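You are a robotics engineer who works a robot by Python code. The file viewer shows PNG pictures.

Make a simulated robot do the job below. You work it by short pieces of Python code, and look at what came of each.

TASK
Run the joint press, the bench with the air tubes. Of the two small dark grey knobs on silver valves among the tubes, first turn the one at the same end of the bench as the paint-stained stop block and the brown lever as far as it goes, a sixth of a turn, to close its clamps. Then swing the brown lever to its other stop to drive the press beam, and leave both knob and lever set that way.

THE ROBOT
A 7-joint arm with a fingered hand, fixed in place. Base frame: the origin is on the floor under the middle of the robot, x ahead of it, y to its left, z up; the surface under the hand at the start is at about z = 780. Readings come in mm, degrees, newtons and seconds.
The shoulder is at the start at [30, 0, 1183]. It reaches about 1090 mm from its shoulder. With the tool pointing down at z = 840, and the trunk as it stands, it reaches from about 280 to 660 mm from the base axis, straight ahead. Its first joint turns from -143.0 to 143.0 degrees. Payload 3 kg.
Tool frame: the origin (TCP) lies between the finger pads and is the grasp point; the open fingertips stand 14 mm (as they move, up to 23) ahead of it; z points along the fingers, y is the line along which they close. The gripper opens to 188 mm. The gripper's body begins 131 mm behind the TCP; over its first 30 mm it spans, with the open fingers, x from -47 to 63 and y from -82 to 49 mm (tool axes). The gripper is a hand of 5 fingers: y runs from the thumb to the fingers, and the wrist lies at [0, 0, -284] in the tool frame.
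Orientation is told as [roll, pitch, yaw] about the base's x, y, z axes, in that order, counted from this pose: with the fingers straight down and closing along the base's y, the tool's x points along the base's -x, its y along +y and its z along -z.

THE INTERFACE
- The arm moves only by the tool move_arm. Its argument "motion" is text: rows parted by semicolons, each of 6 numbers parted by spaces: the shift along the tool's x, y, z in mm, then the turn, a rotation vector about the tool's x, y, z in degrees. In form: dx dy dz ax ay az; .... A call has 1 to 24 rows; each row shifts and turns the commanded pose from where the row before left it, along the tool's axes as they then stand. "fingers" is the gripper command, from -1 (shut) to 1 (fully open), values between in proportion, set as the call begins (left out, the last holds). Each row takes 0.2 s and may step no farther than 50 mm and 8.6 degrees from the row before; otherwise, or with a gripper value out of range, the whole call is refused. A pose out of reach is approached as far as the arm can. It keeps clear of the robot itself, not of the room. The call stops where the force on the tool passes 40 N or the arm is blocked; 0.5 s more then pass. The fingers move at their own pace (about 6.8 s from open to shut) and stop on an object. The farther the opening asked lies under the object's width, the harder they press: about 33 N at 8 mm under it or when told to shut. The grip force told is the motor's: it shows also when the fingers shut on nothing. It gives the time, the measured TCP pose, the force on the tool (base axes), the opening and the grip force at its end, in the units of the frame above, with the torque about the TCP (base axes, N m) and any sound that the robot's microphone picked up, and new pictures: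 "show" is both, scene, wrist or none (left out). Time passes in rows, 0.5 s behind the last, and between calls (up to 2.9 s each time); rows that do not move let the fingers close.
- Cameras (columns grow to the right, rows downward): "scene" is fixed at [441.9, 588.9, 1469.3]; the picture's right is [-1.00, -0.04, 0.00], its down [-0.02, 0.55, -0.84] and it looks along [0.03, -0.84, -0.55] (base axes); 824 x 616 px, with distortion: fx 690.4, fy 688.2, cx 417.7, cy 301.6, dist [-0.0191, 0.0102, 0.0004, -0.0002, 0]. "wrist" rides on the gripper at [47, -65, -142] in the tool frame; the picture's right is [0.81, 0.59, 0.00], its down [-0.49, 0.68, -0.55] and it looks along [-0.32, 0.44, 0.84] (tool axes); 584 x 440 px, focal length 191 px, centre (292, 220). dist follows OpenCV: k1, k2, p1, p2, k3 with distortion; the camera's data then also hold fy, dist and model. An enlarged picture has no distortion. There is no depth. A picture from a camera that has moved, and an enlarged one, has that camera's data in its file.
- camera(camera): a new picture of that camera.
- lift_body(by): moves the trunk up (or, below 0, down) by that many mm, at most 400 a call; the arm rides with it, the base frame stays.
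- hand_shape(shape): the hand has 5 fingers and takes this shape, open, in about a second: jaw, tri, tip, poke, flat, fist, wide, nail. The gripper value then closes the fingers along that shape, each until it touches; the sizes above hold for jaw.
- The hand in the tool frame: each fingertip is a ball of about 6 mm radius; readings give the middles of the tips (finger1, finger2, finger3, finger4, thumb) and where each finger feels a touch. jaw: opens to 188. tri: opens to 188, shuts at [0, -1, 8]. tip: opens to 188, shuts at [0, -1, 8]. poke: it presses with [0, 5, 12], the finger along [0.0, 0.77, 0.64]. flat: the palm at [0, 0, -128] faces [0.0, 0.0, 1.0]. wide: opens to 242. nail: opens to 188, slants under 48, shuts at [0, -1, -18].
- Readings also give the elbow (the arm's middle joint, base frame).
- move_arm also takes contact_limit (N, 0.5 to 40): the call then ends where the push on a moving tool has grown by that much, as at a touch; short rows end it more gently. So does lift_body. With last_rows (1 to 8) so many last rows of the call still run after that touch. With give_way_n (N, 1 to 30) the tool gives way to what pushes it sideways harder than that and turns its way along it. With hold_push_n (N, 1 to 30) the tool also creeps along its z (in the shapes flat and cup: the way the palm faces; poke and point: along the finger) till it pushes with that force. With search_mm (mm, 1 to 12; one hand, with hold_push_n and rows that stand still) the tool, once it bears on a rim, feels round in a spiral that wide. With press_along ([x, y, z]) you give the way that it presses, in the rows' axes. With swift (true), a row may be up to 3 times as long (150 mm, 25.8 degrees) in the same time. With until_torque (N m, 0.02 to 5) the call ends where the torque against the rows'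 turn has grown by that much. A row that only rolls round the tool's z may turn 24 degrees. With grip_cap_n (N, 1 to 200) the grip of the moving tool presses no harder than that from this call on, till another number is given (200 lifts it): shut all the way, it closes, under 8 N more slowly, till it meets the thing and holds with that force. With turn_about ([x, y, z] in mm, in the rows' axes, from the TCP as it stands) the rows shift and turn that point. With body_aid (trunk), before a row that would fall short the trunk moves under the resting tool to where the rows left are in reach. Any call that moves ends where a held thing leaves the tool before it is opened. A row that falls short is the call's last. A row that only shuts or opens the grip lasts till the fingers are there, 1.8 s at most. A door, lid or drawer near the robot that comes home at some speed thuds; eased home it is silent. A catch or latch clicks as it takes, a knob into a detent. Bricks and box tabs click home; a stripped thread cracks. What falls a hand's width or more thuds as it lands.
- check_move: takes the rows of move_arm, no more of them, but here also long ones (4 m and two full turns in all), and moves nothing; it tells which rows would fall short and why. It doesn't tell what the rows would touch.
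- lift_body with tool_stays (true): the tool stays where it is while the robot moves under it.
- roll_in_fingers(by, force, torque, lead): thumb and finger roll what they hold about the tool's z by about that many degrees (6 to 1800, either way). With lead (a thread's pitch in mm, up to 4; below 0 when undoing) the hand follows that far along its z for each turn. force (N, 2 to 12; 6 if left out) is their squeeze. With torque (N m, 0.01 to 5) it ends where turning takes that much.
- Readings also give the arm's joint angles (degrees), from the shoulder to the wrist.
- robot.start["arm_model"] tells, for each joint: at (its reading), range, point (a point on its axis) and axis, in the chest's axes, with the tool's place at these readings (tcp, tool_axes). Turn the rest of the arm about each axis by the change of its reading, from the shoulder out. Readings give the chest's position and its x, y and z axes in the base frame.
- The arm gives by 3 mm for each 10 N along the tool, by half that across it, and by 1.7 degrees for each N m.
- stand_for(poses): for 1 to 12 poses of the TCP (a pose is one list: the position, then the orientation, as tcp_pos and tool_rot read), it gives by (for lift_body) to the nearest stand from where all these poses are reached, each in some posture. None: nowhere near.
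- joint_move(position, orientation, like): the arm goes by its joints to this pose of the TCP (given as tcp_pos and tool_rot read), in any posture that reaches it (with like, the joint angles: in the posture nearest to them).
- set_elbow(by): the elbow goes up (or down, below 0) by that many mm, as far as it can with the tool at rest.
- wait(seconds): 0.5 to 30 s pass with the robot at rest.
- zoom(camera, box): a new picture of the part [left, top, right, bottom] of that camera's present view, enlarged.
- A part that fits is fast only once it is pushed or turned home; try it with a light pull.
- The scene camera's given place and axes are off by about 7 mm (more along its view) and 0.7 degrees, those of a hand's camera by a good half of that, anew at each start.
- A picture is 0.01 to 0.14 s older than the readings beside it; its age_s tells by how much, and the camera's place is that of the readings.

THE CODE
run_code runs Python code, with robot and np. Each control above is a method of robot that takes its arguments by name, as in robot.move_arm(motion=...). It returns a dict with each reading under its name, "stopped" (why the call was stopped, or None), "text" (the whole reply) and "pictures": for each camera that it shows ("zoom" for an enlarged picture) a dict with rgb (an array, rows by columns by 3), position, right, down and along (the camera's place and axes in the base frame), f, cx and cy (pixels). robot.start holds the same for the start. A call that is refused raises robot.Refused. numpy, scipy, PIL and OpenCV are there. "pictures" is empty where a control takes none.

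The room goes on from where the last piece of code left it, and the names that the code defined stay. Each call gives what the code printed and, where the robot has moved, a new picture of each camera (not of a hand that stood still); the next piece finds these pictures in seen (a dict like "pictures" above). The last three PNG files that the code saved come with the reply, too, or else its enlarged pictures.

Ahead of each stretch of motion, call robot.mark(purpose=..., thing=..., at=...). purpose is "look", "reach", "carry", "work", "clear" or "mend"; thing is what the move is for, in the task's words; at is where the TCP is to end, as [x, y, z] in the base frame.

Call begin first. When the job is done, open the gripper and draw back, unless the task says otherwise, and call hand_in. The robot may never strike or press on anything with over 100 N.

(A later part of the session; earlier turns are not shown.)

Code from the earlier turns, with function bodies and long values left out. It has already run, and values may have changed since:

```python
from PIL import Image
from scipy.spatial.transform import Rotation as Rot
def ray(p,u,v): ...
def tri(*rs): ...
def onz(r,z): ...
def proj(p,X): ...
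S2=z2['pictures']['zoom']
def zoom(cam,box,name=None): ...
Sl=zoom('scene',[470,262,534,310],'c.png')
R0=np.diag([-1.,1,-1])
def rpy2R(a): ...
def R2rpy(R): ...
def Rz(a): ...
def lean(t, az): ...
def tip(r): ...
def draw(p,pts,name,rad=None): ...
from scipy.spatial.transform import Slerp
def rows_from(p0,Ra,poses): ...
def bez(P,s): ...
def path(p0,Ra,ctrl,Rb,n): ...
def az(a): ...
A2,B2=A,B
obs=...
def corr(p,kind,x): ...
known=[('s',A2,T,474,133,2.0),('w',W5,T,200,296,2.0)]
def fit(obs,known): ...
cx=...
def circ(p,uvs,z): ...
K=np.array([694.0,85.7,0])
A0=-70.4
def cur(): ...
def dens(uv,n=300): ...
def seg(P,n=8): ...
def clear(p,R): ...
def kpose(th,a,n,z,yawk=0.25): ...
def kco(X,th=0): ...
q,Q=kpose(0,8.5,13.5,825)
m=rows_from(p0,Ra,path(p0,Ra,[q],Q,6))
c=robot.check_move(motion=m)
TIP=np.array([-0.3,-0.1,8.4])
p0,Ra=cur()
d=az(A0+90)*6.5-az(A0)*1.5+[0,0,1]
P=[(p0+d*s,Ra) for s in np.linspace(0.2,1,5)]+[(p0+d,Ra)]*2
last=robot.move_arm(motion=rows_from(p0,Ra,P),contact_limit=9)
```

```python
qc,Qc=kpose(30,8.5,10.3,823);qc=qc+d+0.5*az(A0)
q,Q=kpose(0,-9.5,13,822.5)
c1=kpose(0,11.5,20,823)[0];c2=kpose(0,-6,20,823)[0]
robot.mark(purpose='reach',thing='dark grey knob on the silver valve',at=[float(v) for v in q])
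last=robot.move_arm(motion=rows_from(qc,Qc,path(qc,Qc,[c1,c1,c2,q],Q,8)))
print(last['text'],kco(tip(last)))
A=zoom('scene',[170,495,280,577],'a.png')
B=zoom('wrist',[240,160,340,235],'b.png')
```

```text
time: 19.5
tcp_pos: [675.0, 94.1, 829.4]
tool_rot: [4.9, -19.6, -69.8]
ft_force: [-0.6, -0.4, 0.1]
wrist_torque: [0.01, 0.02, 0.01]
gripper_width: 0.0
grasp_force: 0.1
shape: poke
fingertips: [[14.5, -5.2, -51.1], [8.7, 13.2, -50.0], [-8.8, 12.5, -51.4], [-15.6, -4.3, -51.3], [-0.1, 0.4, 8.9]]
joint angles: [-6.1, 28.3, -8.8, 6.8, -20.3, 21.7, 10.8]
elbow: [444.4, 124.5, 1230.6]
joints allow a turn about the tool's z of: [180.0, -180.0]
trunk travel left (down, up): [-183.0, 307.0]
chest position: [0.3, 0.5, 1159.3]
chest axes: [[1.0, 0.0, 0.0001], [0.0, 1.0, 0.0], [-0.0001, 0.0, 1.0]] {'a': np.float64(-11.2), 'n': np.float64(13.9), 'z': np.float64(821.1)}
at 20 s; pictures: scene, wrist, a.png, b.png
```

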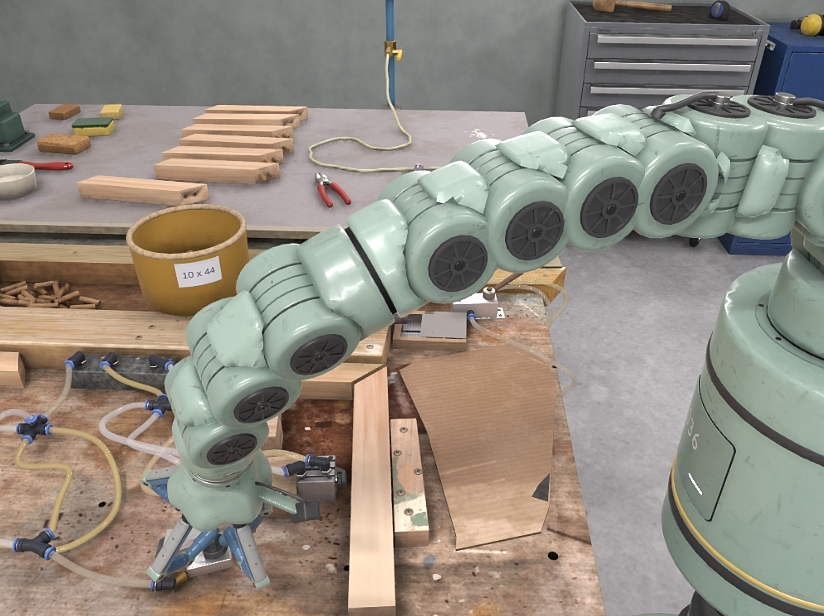

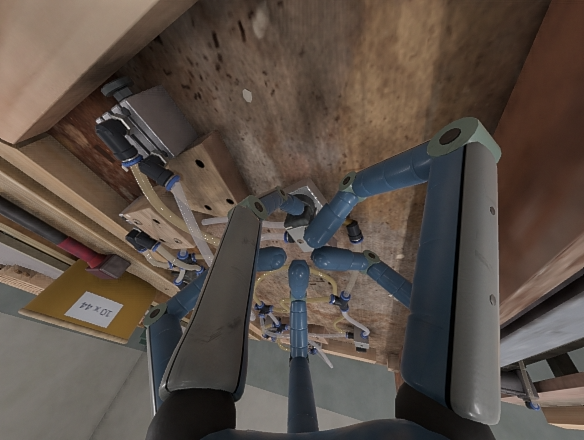

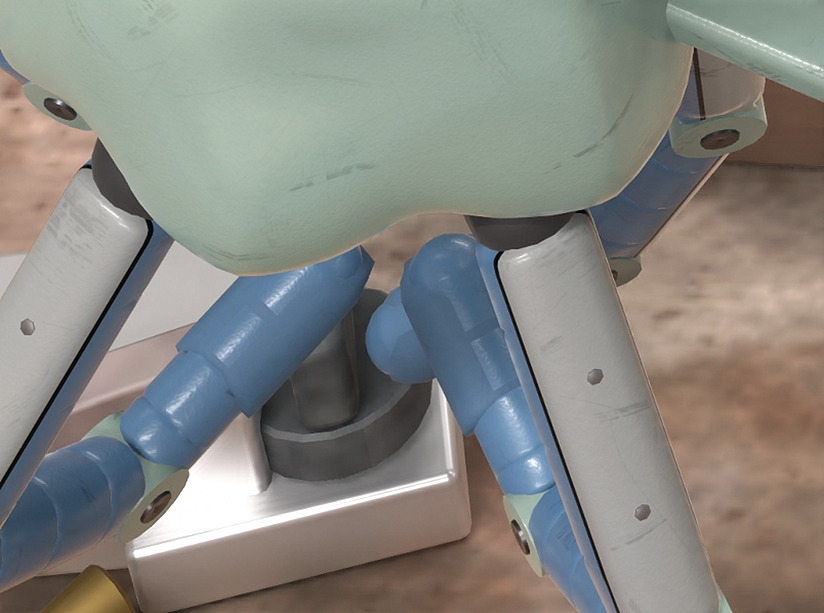

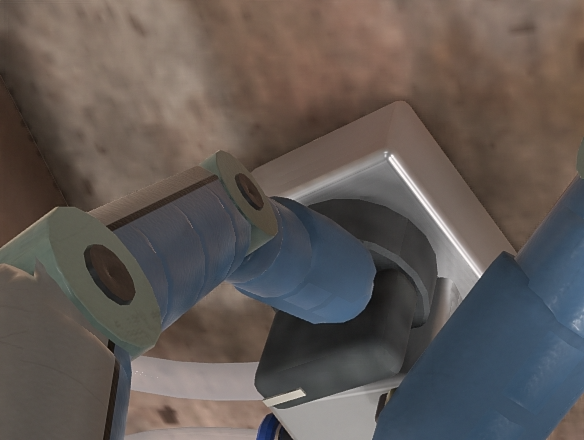

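```python
def tipfree(r): return np.array(r['tcp_pos'])+rpy2R(r['tool_rot'])@TIP
p0,Ra=cur()
P=[kpose(0,-9.5,n,822,0.5) for n in (11.5,9,6.5)]+[kpose(t,-9.5,5.5,822,0.5) for t in (-5,-10,-15,-20,-25,-30)]
robot.mark(purpose='work',thing='dark grey knob on the silver valve',at=[float(v) for v in P[-1][0]])
last=robot.move_arm(motion=rows_from(p0,Ra,P),contact_limit=14)
cmd=P[-1]
print(last['text'],kco(tip(last)),kco(tip(last),-30))
A=zoom('scene',[170,495,280,577],'a.png')
B=zoom('wrist',[240,170,340,245],'b.png')
```

```text
time: 21.8
tcp_pos: [687.1, 97.3, 829.0]
tool_rot: [9.7, -17.3, -85.6]
ft_force: [-6.8, 1.1, -1.0]
wrist_torque: [0.04, 0.09, -0.03]
gripper_width: 0.0
grasp_force: 0.2
shape: poke
fingertips: [[14.5, -5.2, -51.1], [8.7, 13.2, -50.0], [-8.8, 12.5, -51.4], [-15.6, -4.3, -51.3], [-0.2, -1.3, 8.3]]
touch: [-, -, -, -, [-3.4, 1.7, 12.3]]
joint angles: [-8.5, 29.7, -6.9, 4.5, -20.4, 23.2, 23.1]
elbow: [451.4, 126.2, 1219.8]
joints allow a turn about the tool's z of: [160.0, -190.0]
trunk travel left (down, up): [-183.0, 307.0]
chest position: [0.0, 0.5, 1159.4]
chest axes: [[1.0, 0.0, 0.0003], [0.0, 1.0, 0.0], [-0.0003, 0.0, 1.0]] {'a': np.float64(-10.6), 'n': np.float64(3.2), 'z': np.float64(821.0)} {'a': np.float64(-7.6), 'n': np.float64(8.1), 'z': np.float64(821.0)}
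at 22 s; pictures: scene, wrist, a.png, b.png
```

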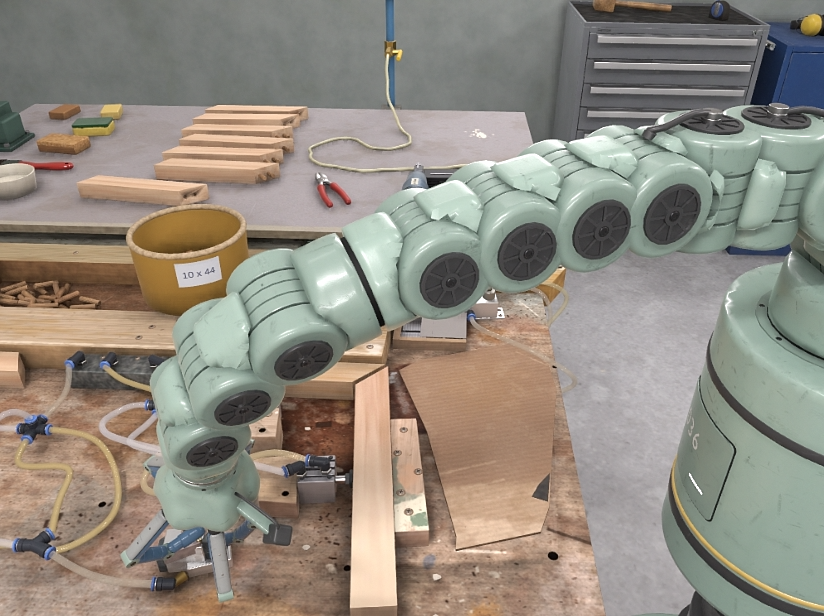

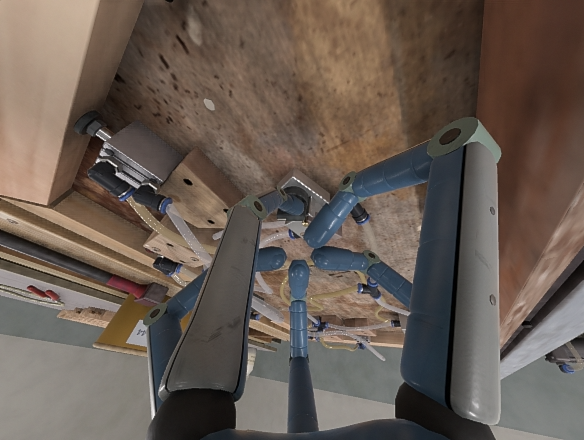

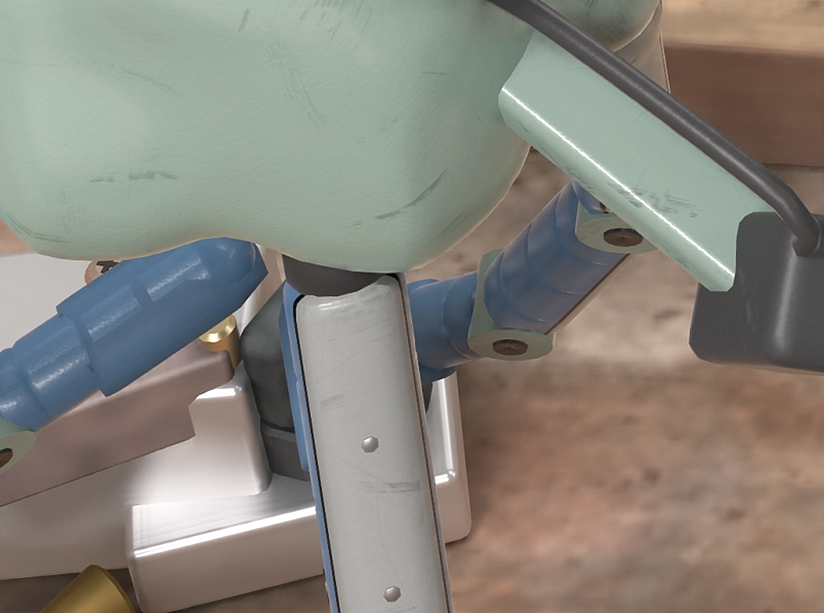

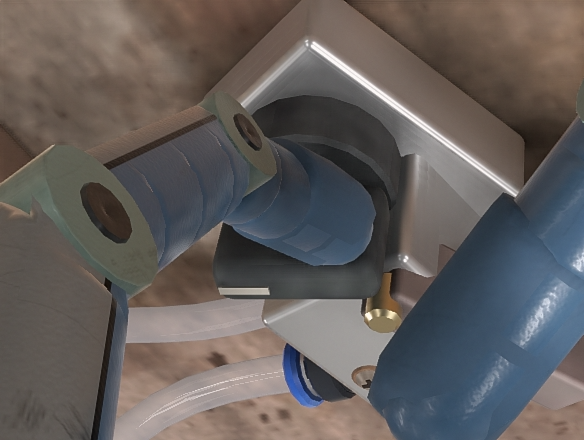

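```python
def kang(p,k,uo,ui):
    q=corr(p,k,cx);v=onz(ray(q,*uo),827.5)-onz(ray(q,*ui),827.5);return np.degrees(np.arctan2(v[1],v[0]))-A0
print('angle',kang(B,'w',(219,292),(269,291)))
P=[kpose(t,-9.8,n,822,0.5) for t,n in ((-35,5.5),(-40,5.5),(-45,5),(-50,4.5),(-55,4),(-60,3),(-61,1.5),(-62,0))]
robot.mark(purpose='work',thing='dark grey knob on the silver valve',at=[float(v) for v in P[-1][0]])
last=robot.move_arm(motion=rows_from(*cmd,P),contact_limit=12)
cmd=P[-1]
print(last['text'],kco(tip(last),-60))
A=zoom('scene',[170,495,280,577],'a.png')
B=zoom('wrist',[240,170,340,245],'b.png')
```

```text
angle -40.20303873834453
time: 24.6
tcp_pos: [690.5, 101.2, 827.8]
tool_rot: [13.3, -13.8, -101.3]
ft_force: [-8.0, 2.4, 0.1]
wrist_torque: [0.0, 0.08, -0.03]
gripper_width: 0.0
grasp_force: 0.0
shape: poke
fingertips: [[14.5, -5.2, -51.1], [8.7, 13.2, -50.0], [-8.8, 12.5, -51.4], [-15.6, -4.3, -51.3], [0.1, 1.8, 7.4]]
touch: [-, -, -, -, [-2.8, 4.0, 12.2]]
joint angles: [-11.2, 30.5, -5.0, 3.1, -19.9, 24.3, 36.3]
elbow: [453.9, 132.7, 1212.5]
joints allow a turn about the tool's z of: [150.0, -210.0]
trunk travel left (down, up): [-183.0, 307.0]
chest position: [0.0, 0.6, 1159.4]
chest axes: [[1.0, 0.0, 0.0004], [0.0, 1.0, -0.0001], [-0.0004, 0.0001, 1.0]]
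heard: click
stopped in row 8: the force on the tool changed by as much as was asked; the commanded pose now lies on the row's line, as far along as the tool got {'a': np.float64(-9.9), 'n': np.float64(9.0), 'z': np.float64(821.2)}
at 25 s; pictures: scene, wrist, a.png, b.png
```

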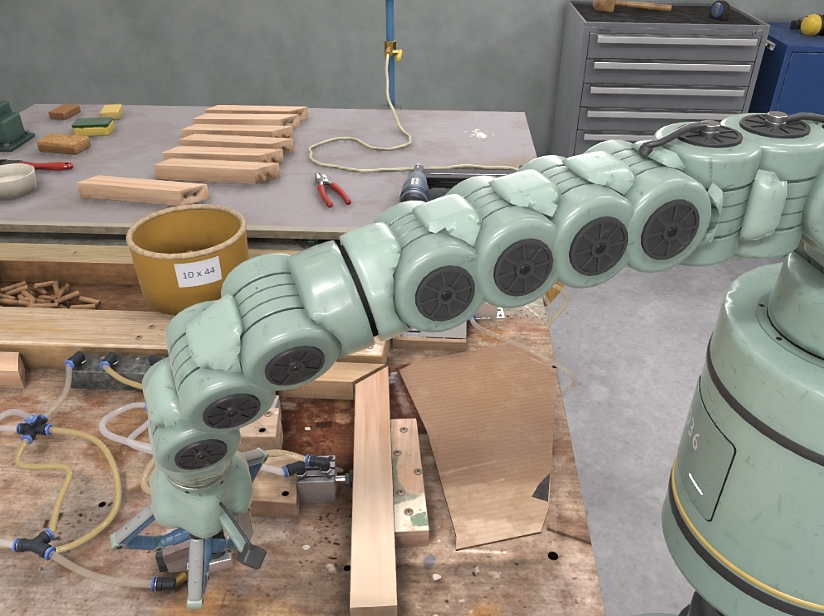

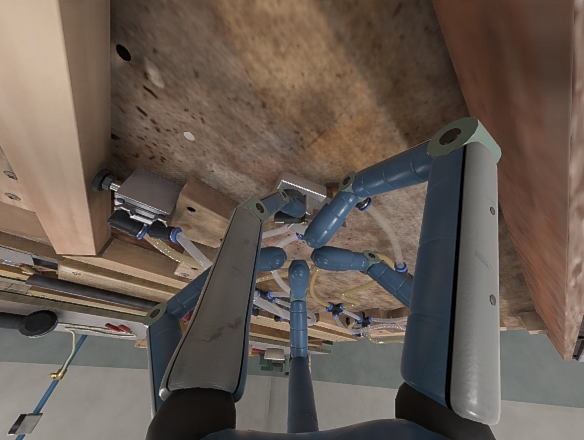

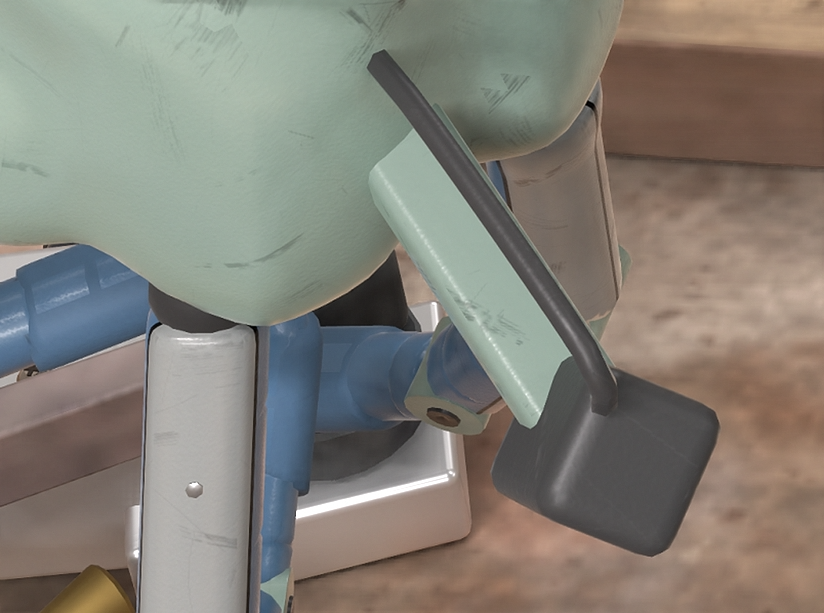

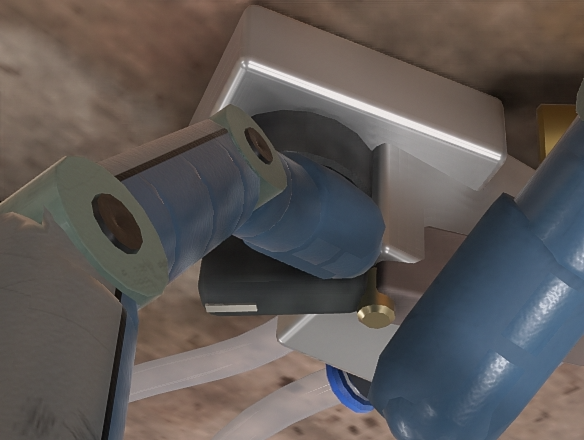

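```python
print('angle',kang(B,'w',(206,308.5),(257,308)))
Slc=corr(Sl,'s',cx);S2c=corr(S2,'s',cx)
for n,uv,z in [('plate corner',(497,431),780),('plate far',(481,366),782.5),('body bottom',(453,423),782.5),('yellow beam foot',(600,281),780),('yellow beam foot2',(715,283),780)]:
    print(n,onz(ray(S2c,*uv),z))
for z in (810,815,820,825,830,835,840,850,860):
    print(z,'body c',onz(ray(S2c,457,335),z),onz(ray(S2c,187,288),z),'hubfoot',onz(ray(Slc,243,447),z),'hubtop',onz(ray(Slc,247,360),z),'end',onz(ray(Slc,662,118),z),'ybeam',onz(ray(S2c,400,227),z))
```

```text
angle -61.23815598516691
plate corner [ 322.96 -434.8   780.  ]
plate far [ 326.05 -467.25  782.5 ]
body bottom [ 336.63 -434.87  782.5 ]
yellow beam foot [ 283.74 -523.42  780.  ]
yellow beam foot2 [ 246.35 -523.96  780.  ]
810 body c [ 336.82 -442.24  810.  ] [ 419.26 -465.26  810.  ] hubfoot [ 352.08 -459.45  810.  ] hubtop [ 350.45 -482.78  810.  ] end [ 284.99 -554.6   810.  ] ybeam [ 351.41 -504.88  810.  ]
815 body c [ 337.6  -434.48  815.  ] [ 419.41 -457.34  815.  ] hubfoot [ 352.74 -451.56  815.  ] hubtop [ 351.12 -474.72  815.  ] end [ 286.15 -546.01  815.  ] ybeam [ 352.07 -496.66  815.  ]
820 body c [ 338.37 -426.73  820.  ] [ 419.57 -449.41  820.  ] hubfoot [ 353.4  -443.68  820.  ] hubtop [ 351.79 -466.67  820.  ] end [ 287.31 -537.41  820.  ] ybeam [ 352.73 -488.44  820.  ]
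825 body c [ 339.14 -418.98  825.  ] [ 419.72 -441.49  825.  ] hubfoot [ 354.06 -435.8   825.  ] hubtop [ 352.46 -458.61  825.  ] end [ 288.47 -528.82  825.  ] ybeam [ 353.39 -480.22  825.  ]
830 body c [ 339.91 -411.22  830.  ] [ 419.87 -433.56  830.  ] hubfoot [ 354.71 -427.92  830.  ] hubtop [ 353.13 -450.55  830.  ] end [ 289.63 -520.22  830.  ] ybeam [ 354.05 -471.99  830.  ]
835 body c [ 340.68 -403.47  835.  ] [ 420.03 -425.64  835.  ] hubfoot [ 355.37 -420.04  835.  ] hubtop [ 353.8 -442.5  835. ] end [ 290.79 -511.63  835.  ] ybeam [ 354.72 -463.77  835.  ]
840 body c [ 341.45 -395.72  840.  ] [ 420.18 -417.71  840.  ] hubfoot [ 356.03 -412.16  840.  ] hubtop [ 354.47 -434.44  840.  ] end [ 291.95 -503.03  840.  ] ybeam [ 355.38 -455.55  840.  ]
850 body c [ 342.99 -380.21  850.  ] [ 420.49 -401.86  850.  ] hubfoot [ 357.34 -396.39  850.  ] hubtop [ 355.8  -418.33  850.  ] end [ 294.27 -485.84  850.  ] ybeam [ 356.7  -439.11  850.  ]
860 body c [ 344.54 -364.71  860.  ] [ 420.8  -386.01  860.  ] hubfoot [ 358.65 -380.63  860.  ] hubtop [ 357.14 -402.21  860.  ] end [ 296.59 -468.65  860.  ] ybeam [ 358.03 -422.66  860.  ]
at 25 s; pictures: none, as the robot has not moved
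```

```python
p0,Ra=cur()
nrm=az(A0-90-60)
q1=p0+nrm*30+[0,0,90];Q1=lean(12,-45)@Rz(-95)@R0
P1=path(p0,Ra,[p0+nrm*25+[0,0,3],q1],Q1,7)
Q2=Rz(-8)@R0;q2=np.array([310,-525,900.])
P2=path(q1,Q1,[[620,60,1010],[470,-400,1020],q2],Q2,20)
c=robot.check_move(motion=rows_from(p0,Ra,P1[3::3]+P2));print(c['text'])
print([clear(*p)[0] for p in P1+P2])
if 'every row is in reach' in c['text']:
    robot.mark(purpose='clear',thing='dark grey knob on the silver valve',at=[float(v) for v in q1])
    last=robot.move_arm(motion=rows_from(p0,Ra,P1));print(last['stopped'],last['tcp_pos'],q1)
    if not last['stopped']:
        robot.mark(purpose='reach',thing='brown lever',at=[float(v) for v in q2])
        last=robot.move_arm(motion=rows_from(*cur(),P2));print(last['text'])
        A=zoom('scene',[170,495,280,577],'a.png')
        WL=zoom('wrist',[200,100,460,295],'b.png')
        SL2=zoom('scene',[420,215,580,335],'c.png')
```

```text
every row is in reach
fingertips at the last pose, as now bent (base frame): [[299.0, -531.0, 952.0], [308.0, -514.0, 951.0], [326.0, -516.0, 952.0], [329.0, -535.0, 952.0], [316.0, -526.0, 894.0]]
[np.float64(39.3), np.float64(43.8), np.float64(52.5), np.float64(66.8), np.float64(85.5), np.float64(102.3), np.float64(109.7), np.float64(109.5), np.float64(108.6), np.float64(106.6), np.float64(104.0), np.float64(103.1), np.float64(109.0), np.float64(123.3), np.float64(142.2), np.float64(178.5), np.float64(212.8), np.float64(250.2), np.float64(297.7), np.float64(348.8), np.float64(396.5), np.float64(430.2), np.float64(458.2), np.float64(480.0), np.float64(495.5), np.float64(504.7), np.float64(507.9)]
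None [670.2, 118.8, 920.6] [667.65 120.64 917.8 ]
Traceback (most recent call last):
  File "code27", line 15, in <module>
    last=robot.move_arm(motion=rows_from(*cur(),P2));print(last['text'])
Refused: row 8 steps farther than a row can; nothing moved
at 27 s; pictures: scene, wrist
```

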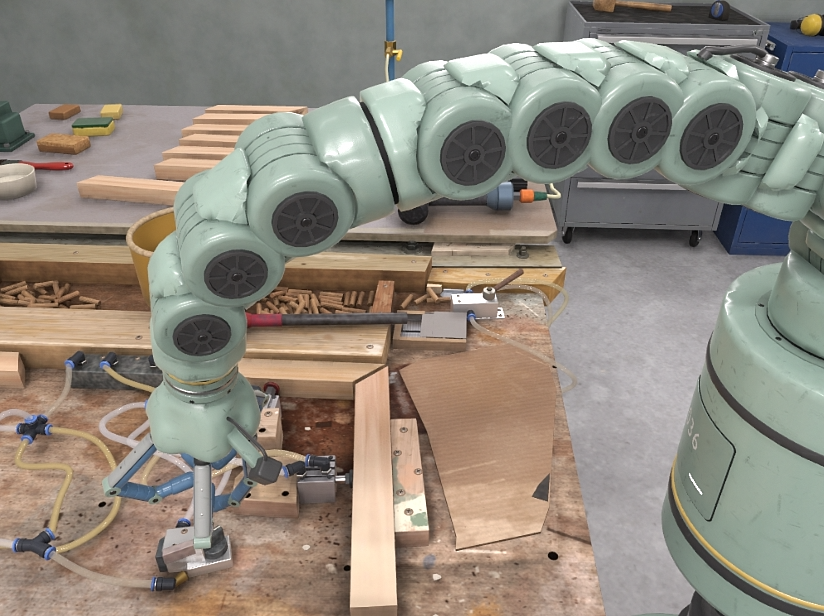

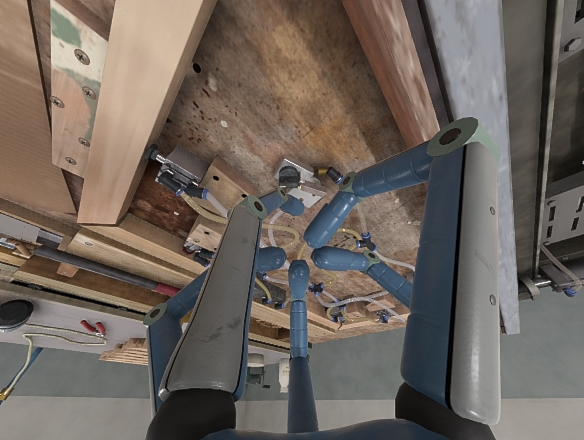

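```python
def path2(p0,Ra,ctrl,Rb,n,ramp=3):
    ss=np.linspace(0,1,400);X=np.array([bez([p0,*ctrl],s) for s in ss]);L=np.r_[0,np.cumsum(np.linalg.norm(np.diff(X,axis=0),axis=1))]
    w=np.array([min(1,(i+1)/(ramp+1),(n-i)/(ramp+1)) for i in range(n)]);f=np.clip(np.cumsum(w)/w.sum(),0,1)
    sl=Slerp([0,1],Rot.from_matrix([Ra,Rb]))
    print('step',L[-1]/w.sum())
    return [(bez([p0,*ctrl],np.interp(t*L[-1],L,ss)),sl(t).as_matrix()) for t in f]
p0,Ra=cur()
P2=path2(p0,Ra,[[620,60,1010],[470,-400,1020],q2],Q2,23)
robot.mark(purpose='reach',thing='brown lever',at=[float(v) for v in q2])
last=robot.move_arm(motion=rows_from(p0,Ra,P2));print(last['text'])
A=zoom('scene',[170,495,280,577],'a.png')
WL=zoom('wrist',[200,100,460,295],'b.png')
SL2=zoom('scene',[420,215,580,335],'c.png')
```

```text
step 38.49695715982416
time: 31.6
tcp_pos: [306.9, -523.2, 899.0]
tool_rot: [0.3, 0.3, -8.0]
ft_force: [0.5, -0.3, 0.3]
wrist_torque: [0.0, -0.01, 0.0]
gripper_width: 0.0
grasp_force: 0.0
shape: poke
fingertips: [[14.5, -5.2, -51.1], [8.7, 13.2, -50.0], [-8.8, 12.5, -51.4], [-15.6, -4.3, -51.3], [-0.2, 1.0, 6.7]]
joint angles: [31.7, 25.0, 21.0, 5.6, -10.4, 26.5, -152.6]
elbow: [247.0, -345.3, 1295.7]
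joints allow a turn about the tool's z of: [330.0, -20.0]
trunk travel left (down, up): [-183.0, 307.0]
chest position: [0.4, 0.6, 1159.4]
chest axes: [[1.0, 0.0, 0.0], [0.0, 1.0, -0.0001], [0.0, 0.0001, 1.0]]
at 32 s; pictures: scene, wrist, a.png, b.png, c.png
```

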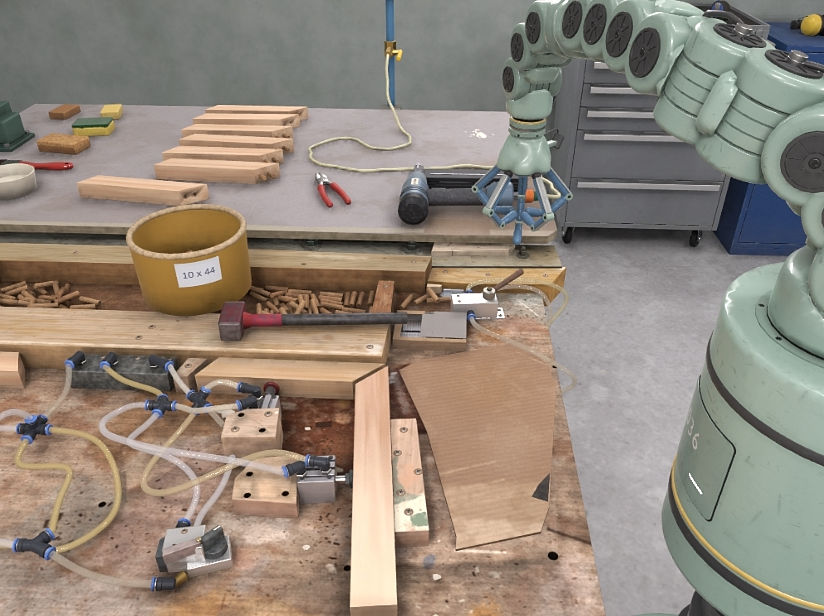

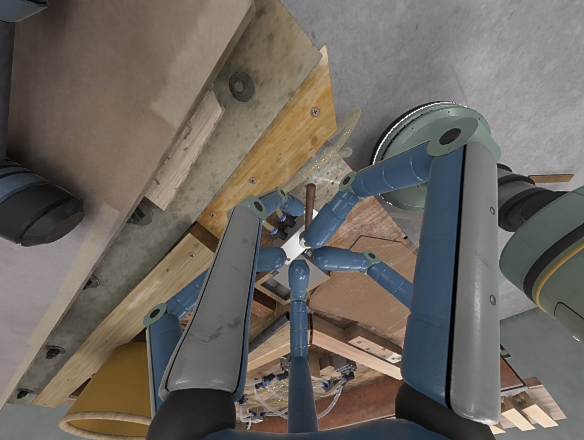

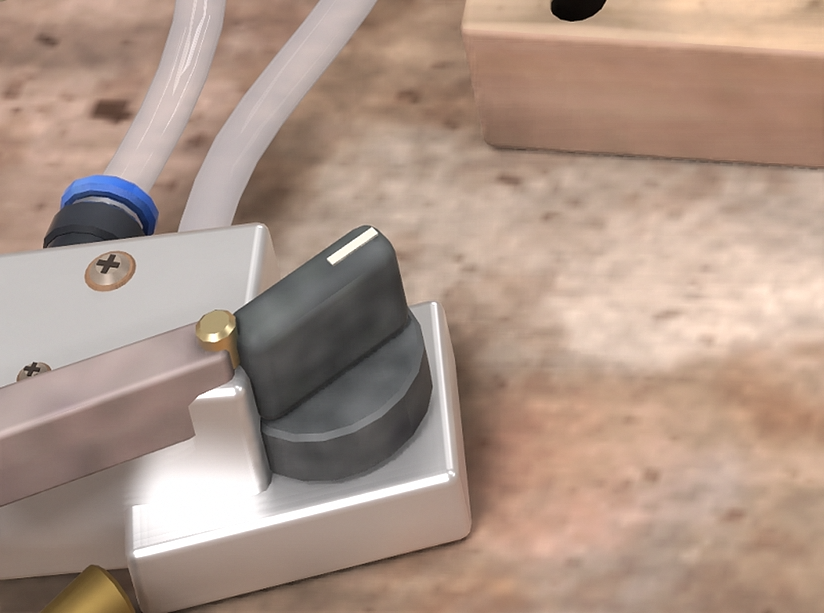

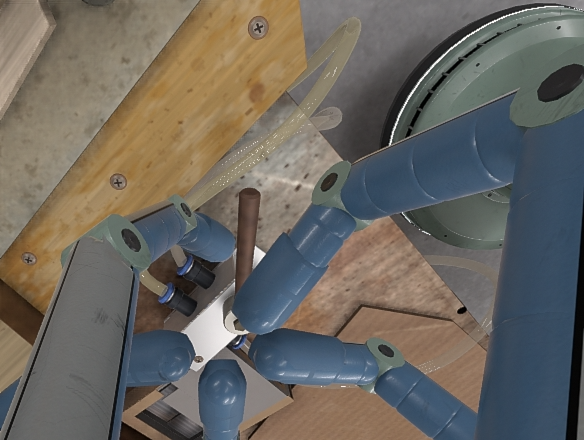

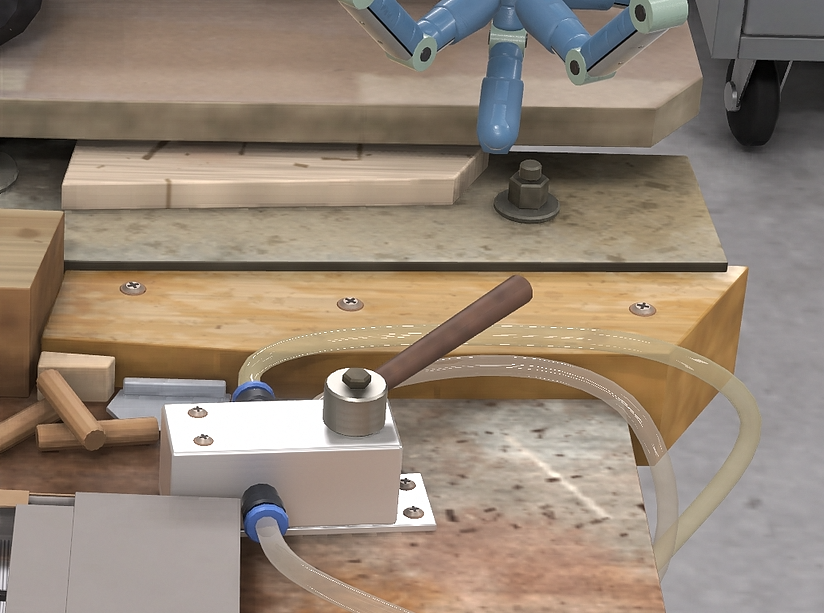

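```python
print('knob',kang(A,'s',(375,231),(330,262)),kang(A2,'s',(303,216),(306,258)))
WL2=zoom('wrist',[255,165,375,255],'a.png')
WLc=corr(WL,'w',cx);SLc=corr(SL2,'s',cx)
for n,a,b in [('screw r',(642,306),(258,27)),('screw m',(350,301),(118,181)),('screw l',(133,286),(29,258)),('end',(523,286),(249,194)),('hex',(356,375),(239,327)),('vscrew',(203,438),(198,359))]:
    print(n,tri(ray(SLc,*a),ray(WLc,*b)))
ye2=dens([(250,375),(275,353),(320,340),(400,334),(480,333),(560,337),(640,348),(700,370),(740,400),(750,440),(720,500),(670,565)])
wh2=dens([(405,373),(460,366),(520,365),(570,375),(615,398),(650,440),(668,500),(660,555)])
for b in [(195,205),(230,180),(265,150),(300,115),(330,80),(350,40)]:
    print('y',min([tri(ray(SLc,*s),ray(WLc,*b)) for s in ye2],key=lambda t:t[1][0]))
for b in [(215,178),(240,155),(270,135),(310,125)]:
    print('w',min([tri(ray(SLc,*s),ray(WLc,*b)) for s in wh2],key=lambda t:t[1][0]))
lv=np.linspace((380,380),(523,286),200)
for b in [(247,225),(245,255),(243,285)]:
    print('l',min([tri(ray(SLc,*s),ray(WLc,*b)) for s in lv],key=lambda t:t[1][0]))
print(tip(last),proj(SLc,tip(last)))
```

```text
knob -60.53732693745445 0.0196485282022536
screw r (array([ 240.6 , -558.64,  800.88]), [2.0, 2.0])
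screw m (array([ 350.25, -556.72,  801.92]), [1.7, 1.7])
screw l (array([ 431.75, -564.1 ,  801.96]), [1.2, 1.2])
end (array([ 293.24, -510.15,  837.17]), [2.7, 2.7])
hex (array([ 355.98, -448.44,  836.31]), [2.7, 2.7])
vscrew (array([ 407.33, -434.49,  817.38]), [1.6, 1.6])
y (array([ 328.25, -517.58,  810.82]), [0.1, 0.1])
y (array([ 302.84, -515.17,  813.3 ]), [0.0, 0.0])
y (array([ 278.06, -514.23,  813.18]), [0.1, 0.1])
y (array([ 253.65, -514.6 ,  810.67]), [0.1, 0.1])
y (array([ 225.53, -493.84,  734.03]), [0.1, 0.1])
y (array([ 212.16, -519.94,  791.46]), [0.1, 0.1])
w (array([ 311.83, -517.24,  797.32]), [0.1, 0.1])
w (array([ 291.79, -517.46,  798.75]), [0.1, 0.1])
w (array([ 272.27, -513.78,  797.92]), [0.0, 0.0])
w (array([ 252.91, -501.04,  794.29]), [0.0, 0.0])
l (array([ 310.07, -495.19,  830.42]), [0.0, 0.0])
l (array([ 324.21, -480.74,  828.48]), [0.0, 0.0])
l (array([ 339.96, -464.66,  826.3 ]), [0.0, 0.0])
[ 307.21 -522.2   892.3 ] [486.33 132.11]
at 32 s; pictures: a.png
```

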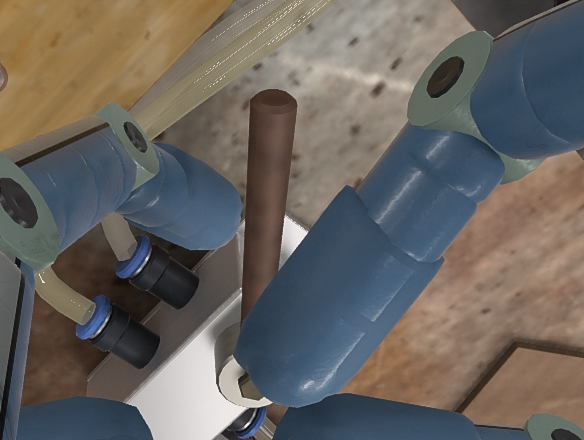

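```python
obs2=dict(obs)
for n,a,b in [('screw r',(642,306),(258,27)),('screw m',(350,301),(118,181)),('screw l',(133,286),(29,258)),('vscrew',(203,438),(198,359))]:
    obs2[n]=[('s',SL2,*a),('w',WL,*b)]
obs2['end']=[('s',Sl,668,116),('w',WL2,273,102)]
obs2['hex']=[('s',Sl,250,338),('w',WL2,257,387)]
cx2,PT2,cost=fit(obs2,known+[('s',SL2,tip(last),498,134,1.0)]);print(cx2,cost)
for n in ('screw r','screw m','vscrew','end','hex','sp2'): print(n,PT2[n],tri(*[ray(corr(p,k,cx2),u,v) for k,p,u,v in obs2[n]])[1])
Slc=corr(Sl,'s',cx2);WL2c=corr(WL2,'w',cx2)
lv=np.linspace((310,352),(668,116),300)
for b in [(270,160),(264,230),(259,290)]:
    print('l',min([tri(ray(Slc,*s),ray(WL2c,*b)) for s in lv],key=lambda t:t[1][0]))
v=PT2['end']-PT2['hex'];print(np.hypot(*v[:2]),np.degrees(np.arctan2(v[1],v[0]))%360)
```

```text
[ 2.24 -6.26 -2.98  0.26 -0.07 -0.52 -6.37 -2.81 -2.88  0.33  0.17  0.37] 15.018420321112359
screw r [ 242.8  -559.44  801.47] [0.1, 0.1]
screw m [ 352.57 -556.96  801.33] [0.1, 0.1]
vscrew [ 409.11 -433.88  817.24] [0.1, 0.1]
end [ 294.92 -510.51  837.01] [0.6, 0.6]
hex [ 356.6  -447.82  835.91] [0.2, 0.2]
sp2 [591.84  64.9  782.04] [0.5, 0.4, 0.1]
l (array([ 306.75, -498.66,  834.37]), [0.0, 0.0])
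l (array([ 321.84, -483.5 ,  831.95]), [0.0, 0.0])
l (array([ 336.18, -469.01,  829.73]), [0.0, 0.0])
87.93830262220372 225.46507948581123
at 32 s; pictures: none, as the robot has not moved
```

```python
Hb=np.array([356.6,-447.8,0]);L0=225.5
TIP=np.array([-0.2,0.3,7.8])
def lpose(th,r_,n,z):
    ya=90+th*0.4
    R_=lean(18,ya+180+10)@Rz(ya-90)@R0
    return Hb+r_*az(L0+th)+n*az(L0+90+th)+[0,0,z]-R_@TIP,R_
def lco(X):
    d=X-Hb;r_=np.hypot(*d[:2]);return dict(r=round(r_,1),lever_az=round(np.degrees(np.arctan2(d[1],d[0])-np.arcsin(11.3/r_))%360,1),z=round(X[2],1))
p0,Ra=cur()
q,Q=lpose(0,68,20,833)
P=path(p0,Ra,[lpose(0,68,26,850)[0],q],Q,8)
c=robot.check_move(motion=rows_from(p0,Ra,P+[lpose(t,68,11,832) for t in range(0,-121,-10)]));print(c['text'])
if 'every row is in reach' in c['text']:
    robot.mark(purpose='reach',thing='brown lever',at=[float(v) for v in q])
    last=robot.move_arm(motion=rows_from(p0,Ra,P),contact_limit=6);print(last['text'],lco(tip(last)))
    A=zoom('scene',[450,235,560,320],'a.png')
    B=zoom('wrist',[240,150,380,255],'b.png')
```

```text
every row is in reach
fingertips at the last pose, as now bent (base frame): [[326.0, -363.0, 888.0], [342.0, -356.0, 882.0], [355.0, -369.0, 884.0], [346.0, -385.0, 890.0], [329.0, -385.0, 832.0]]
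time: 34.9
tcp_pos: [322.7, -508.9, 841.0]
tool_rot: [-18.1, -3.1, 0.5]
ft_force: [0.1, -1.3, -0.4]
wrist_torque: [0.0, 0.03, 0.01]
gripper_width: 0.0
grasp_force: 0.1
shape: poke
fingertips: [[14.5, -5.2, -51.1], [8.7, 13.2, -50.0], [-8.8, 12.5, -51.4], [-15.6, -4.3, -51.3], [-0.2, 1.0, 6.7]]
joint angles: [23.9, 19.1, 29.5, 17.7, -59.8, 10.4, -122.1]
elbow: [217.8, -307.3, 1298.1]
joints allow a turn about the tool's z of: [300.0, -50.0]
trunk travel left (down, up): [-183.0, 307.0]
chest position: [0.5, 0.4, 1159.5]
chest axes: [[1.0, 0.0, -0.0001], [0.0, 1.0, 0.0001], [0.0001, -0.0001, 1.0]] {'r': np.float64(70.6), 'lever_az': np.float64(232.6), 'z': np.float64(834.3)}
at 35 s; pictures: scene, wrist, a.png, b.png
```

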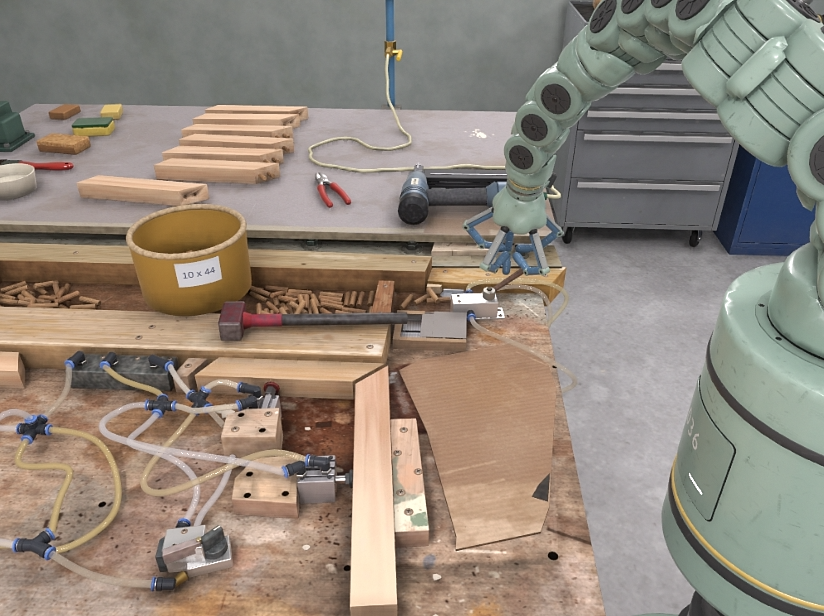

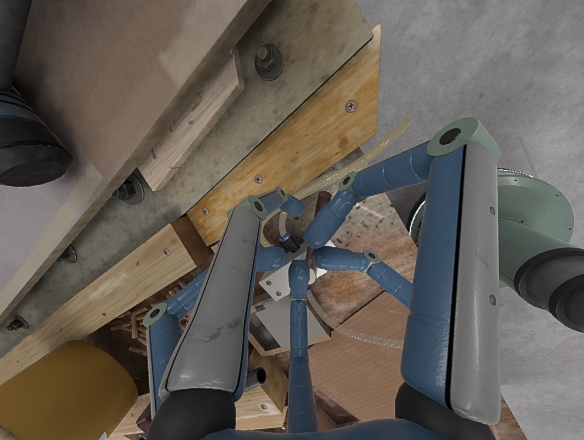

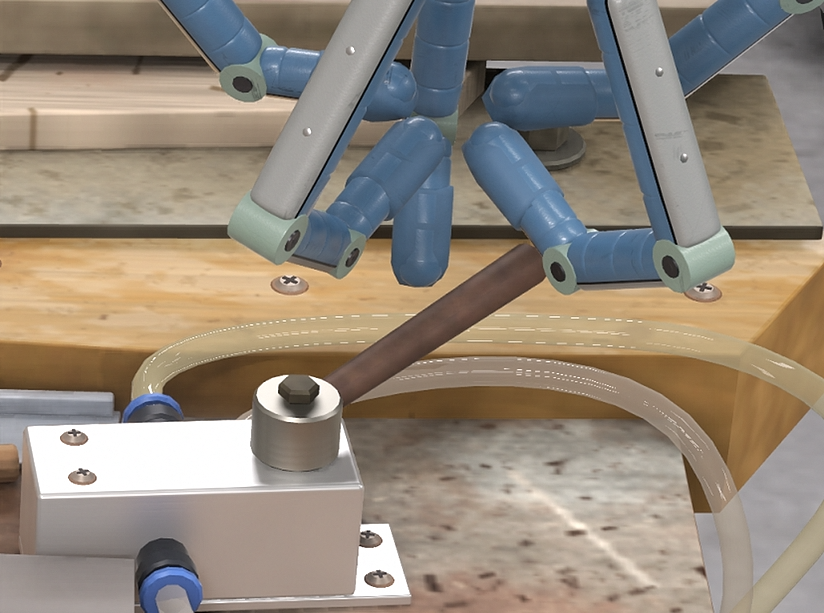

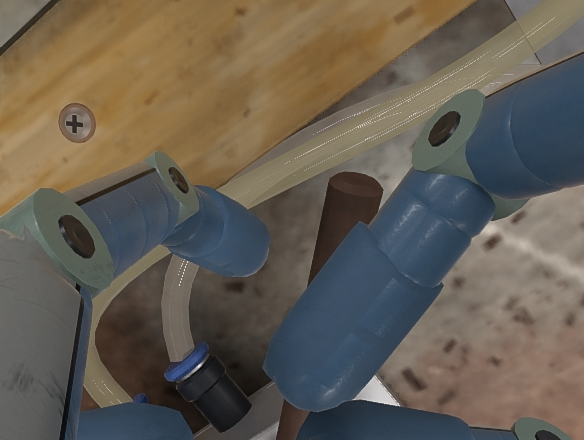

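```python
e=tri(ray(Slc,668,116),ray(corr(B,'w',cx2),355,185));t_=tri(ray(corr(A,'s',cx2),419,258),ray(corr(B,'w',cx2),238,243))
print(e,t_,tip(last))
before=robot.camera(camera='scene')['pictures']['scene']
if abs((e[0][2]-t_[0][2])-(837-tip(last)[2]))<3:
    p0,Ra=cur()
    P=[lpose(0,68,15,831.5),lpose(0,68,10,831)]+[lpose(t,68,10,831) for t in range(-5,-106,-5)]
    robot.mark(purpose='work',thing='brown lever',at=[float(v) for v in lpose(-90,68,10,831)[0]])
    last=robot.move_arm(motion=rows_from(p0,Ra,P),contact_limit=13);print(last['text'],lco(tip(last)))
    A=zoom('scene',[450,250,570,340],'a.png')
    B=zoom('wrist',[240,150,380,255],'b.png')
```

```text
(array([ 294.64, -510.91,  836.73]), [0.4, 0.4]) (array([ 323.07, -513.16,  834.84]), [0.4, 0.4]) [ 323.27 -510.03  834.34]
time: 39.4
tcp_pos: [289.0, -441.2, 837.0]
tool_rot: [-18.3, -3.3, -25.4]
ft_force: [-0.7, -12.1, -3.7]
wrist_torque: [-0.05, -0.01, 0.02]
gripper_width: 0.0
grasp_force: 0.2
shape: poke
fingertips: [[14.5, -5.2, -51.1], [8.7, 13.2, -50.0], [-8.8, 12.5, -51.4], [-15.6, -4.3, -51.3], [0.1, -5.0, 10.2]]
touch: [-, -, -, -, [0.3, -3.7, 6.8]]
joint angles: [27.4, 16.9, 26.9, 23.3, -87.4, 13.0, -63.3]
elbow: [218.7, -289.8, 1312.7]
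joints allow a turn about the tool's z of: [240.0, -110.0]
trunk travel left (down, up): [-182.0, 308.0]
chest position: [0.6, -0.3, 1159.6]
chest axes: [[1.0, 0.0, 0.0], [0.0, 1.0, 0.0008], [0.0, -0.0008, 1.0]]
heard: click
stopped in row 17: the force on the tool changed by as much as was asked; the commanded pose now lies on the row's line, as far along as the tool got {'r': np.float64(70.7), 'lever_az': np.float64(171.4), 'z': np.float64(828.9)}
at 39 s; pictures: scene, wrist, a.png, b.png
```

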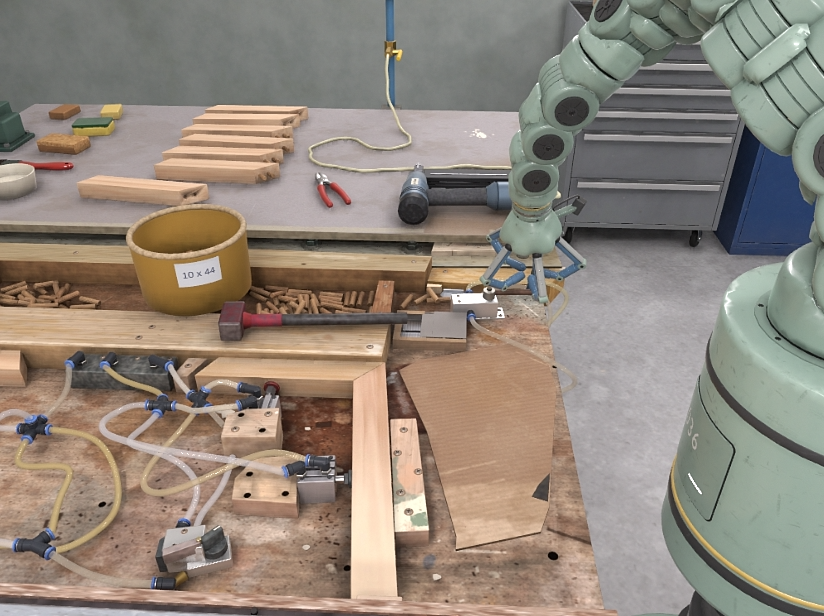

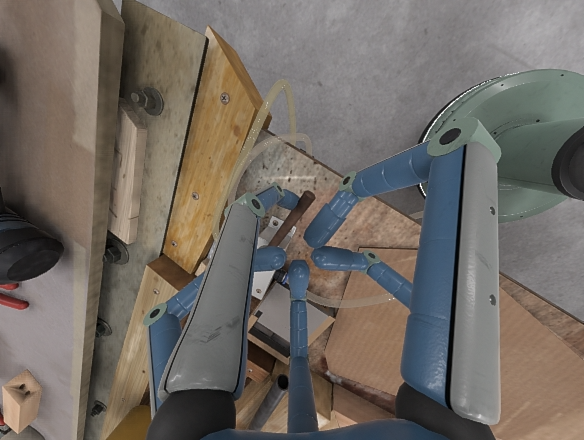

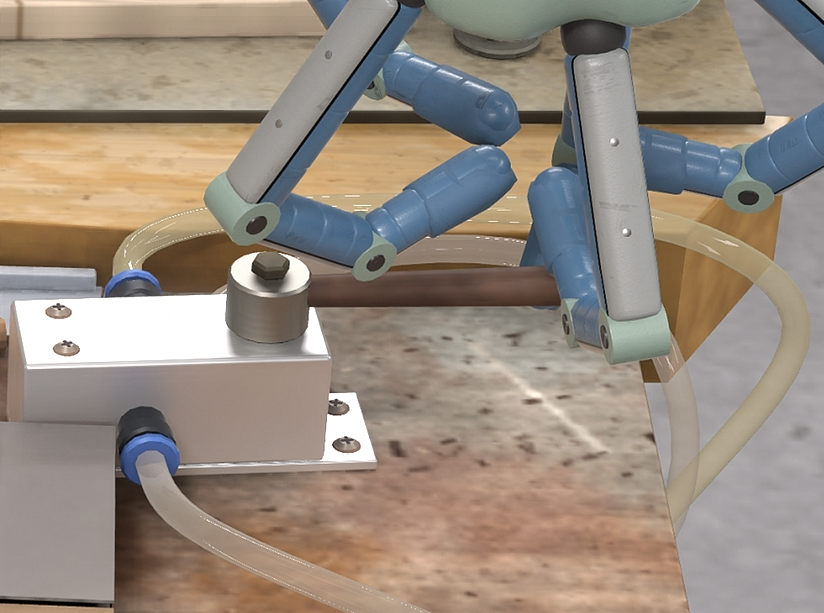

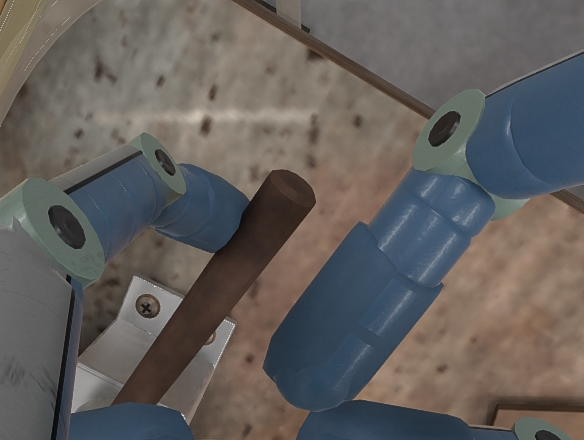

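```python
Lb=zoom('scene',[476,272,536,317])
p0,Ra=cur()
back=az(171+90)
q=p0+back*25+[0,0,150]
P=path(p0,Ra,[p0+back*40+[0,0,2],q],lean(8,255)@Rz(-26)@R0,10)
c=robot.check_move(motion=rows_from(p0,Ra,P));print(c['text'])
if 'every row is in reach' in c['text']:
    robot.mark(purpose='clear',thing='brown lever',at=[float(v) for v in q])
    last=robot.move_arm(motion=rows_from(p0,Ra,P));print(last['text'])
    La=zoom('scene',[476,272,536,317])
    Image.fromarray(np.vstack([Lb['rgb'][100:450],La['rgb'][100:450]])).save('a.png')
    A=zoom('scene',[170,495,280,577],'b.png')
    C=zoom('scene',[0,330,420,616],'c.png')
```

```text
every row is in reach
fingertips at the last pose, as now bent (base frame): [[273.0, -453.0, 1039.0], [286.0, -440.0, 1035.0], [302.0, -448.0, 1037.0], [300.0, -467.0, 1039.0], [284.0, -468.0, 979.0]]
time: 41.9
tcp_pos: [286.5, -462.0, 987.1]
tool_rot: [-7.6, -1.5, -26.0]
ft_force: [0.5, -0.5, -0.1]
wrist_torque: [-0.03, 0.05, -0.02]
gripper_width: 0.0
grasp_force: 0.1
shape: poke
fingertips: [[14.5, -5.2, -51.1], [8.7, 13.2, -50.0], [-8.8, 12.5, -51.4], [-15.6, -4.3, -51.3], [0.7, 0.0, 8.6]]
joint angles: [23.1, 12.1, 28.6, 16.0, -53.5, 22.1, -107.3]
elbow: [177.6, -284.2, 1402.0]
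joints allow a turn about the tool's z of: [280.0, -60.0]
trunk travel left (down, up): [-182.0, 308.0]
chest position: [-1.2, -0.7, 1159.6]
chest axes: [[1.0, 0.0, -0.0001], [0.0, 1.0, 0.0001], [0.0001, -0.0001, 1.0]]
at 42 s; pictures: scene, wrist, a.png, b.png, c.png
```

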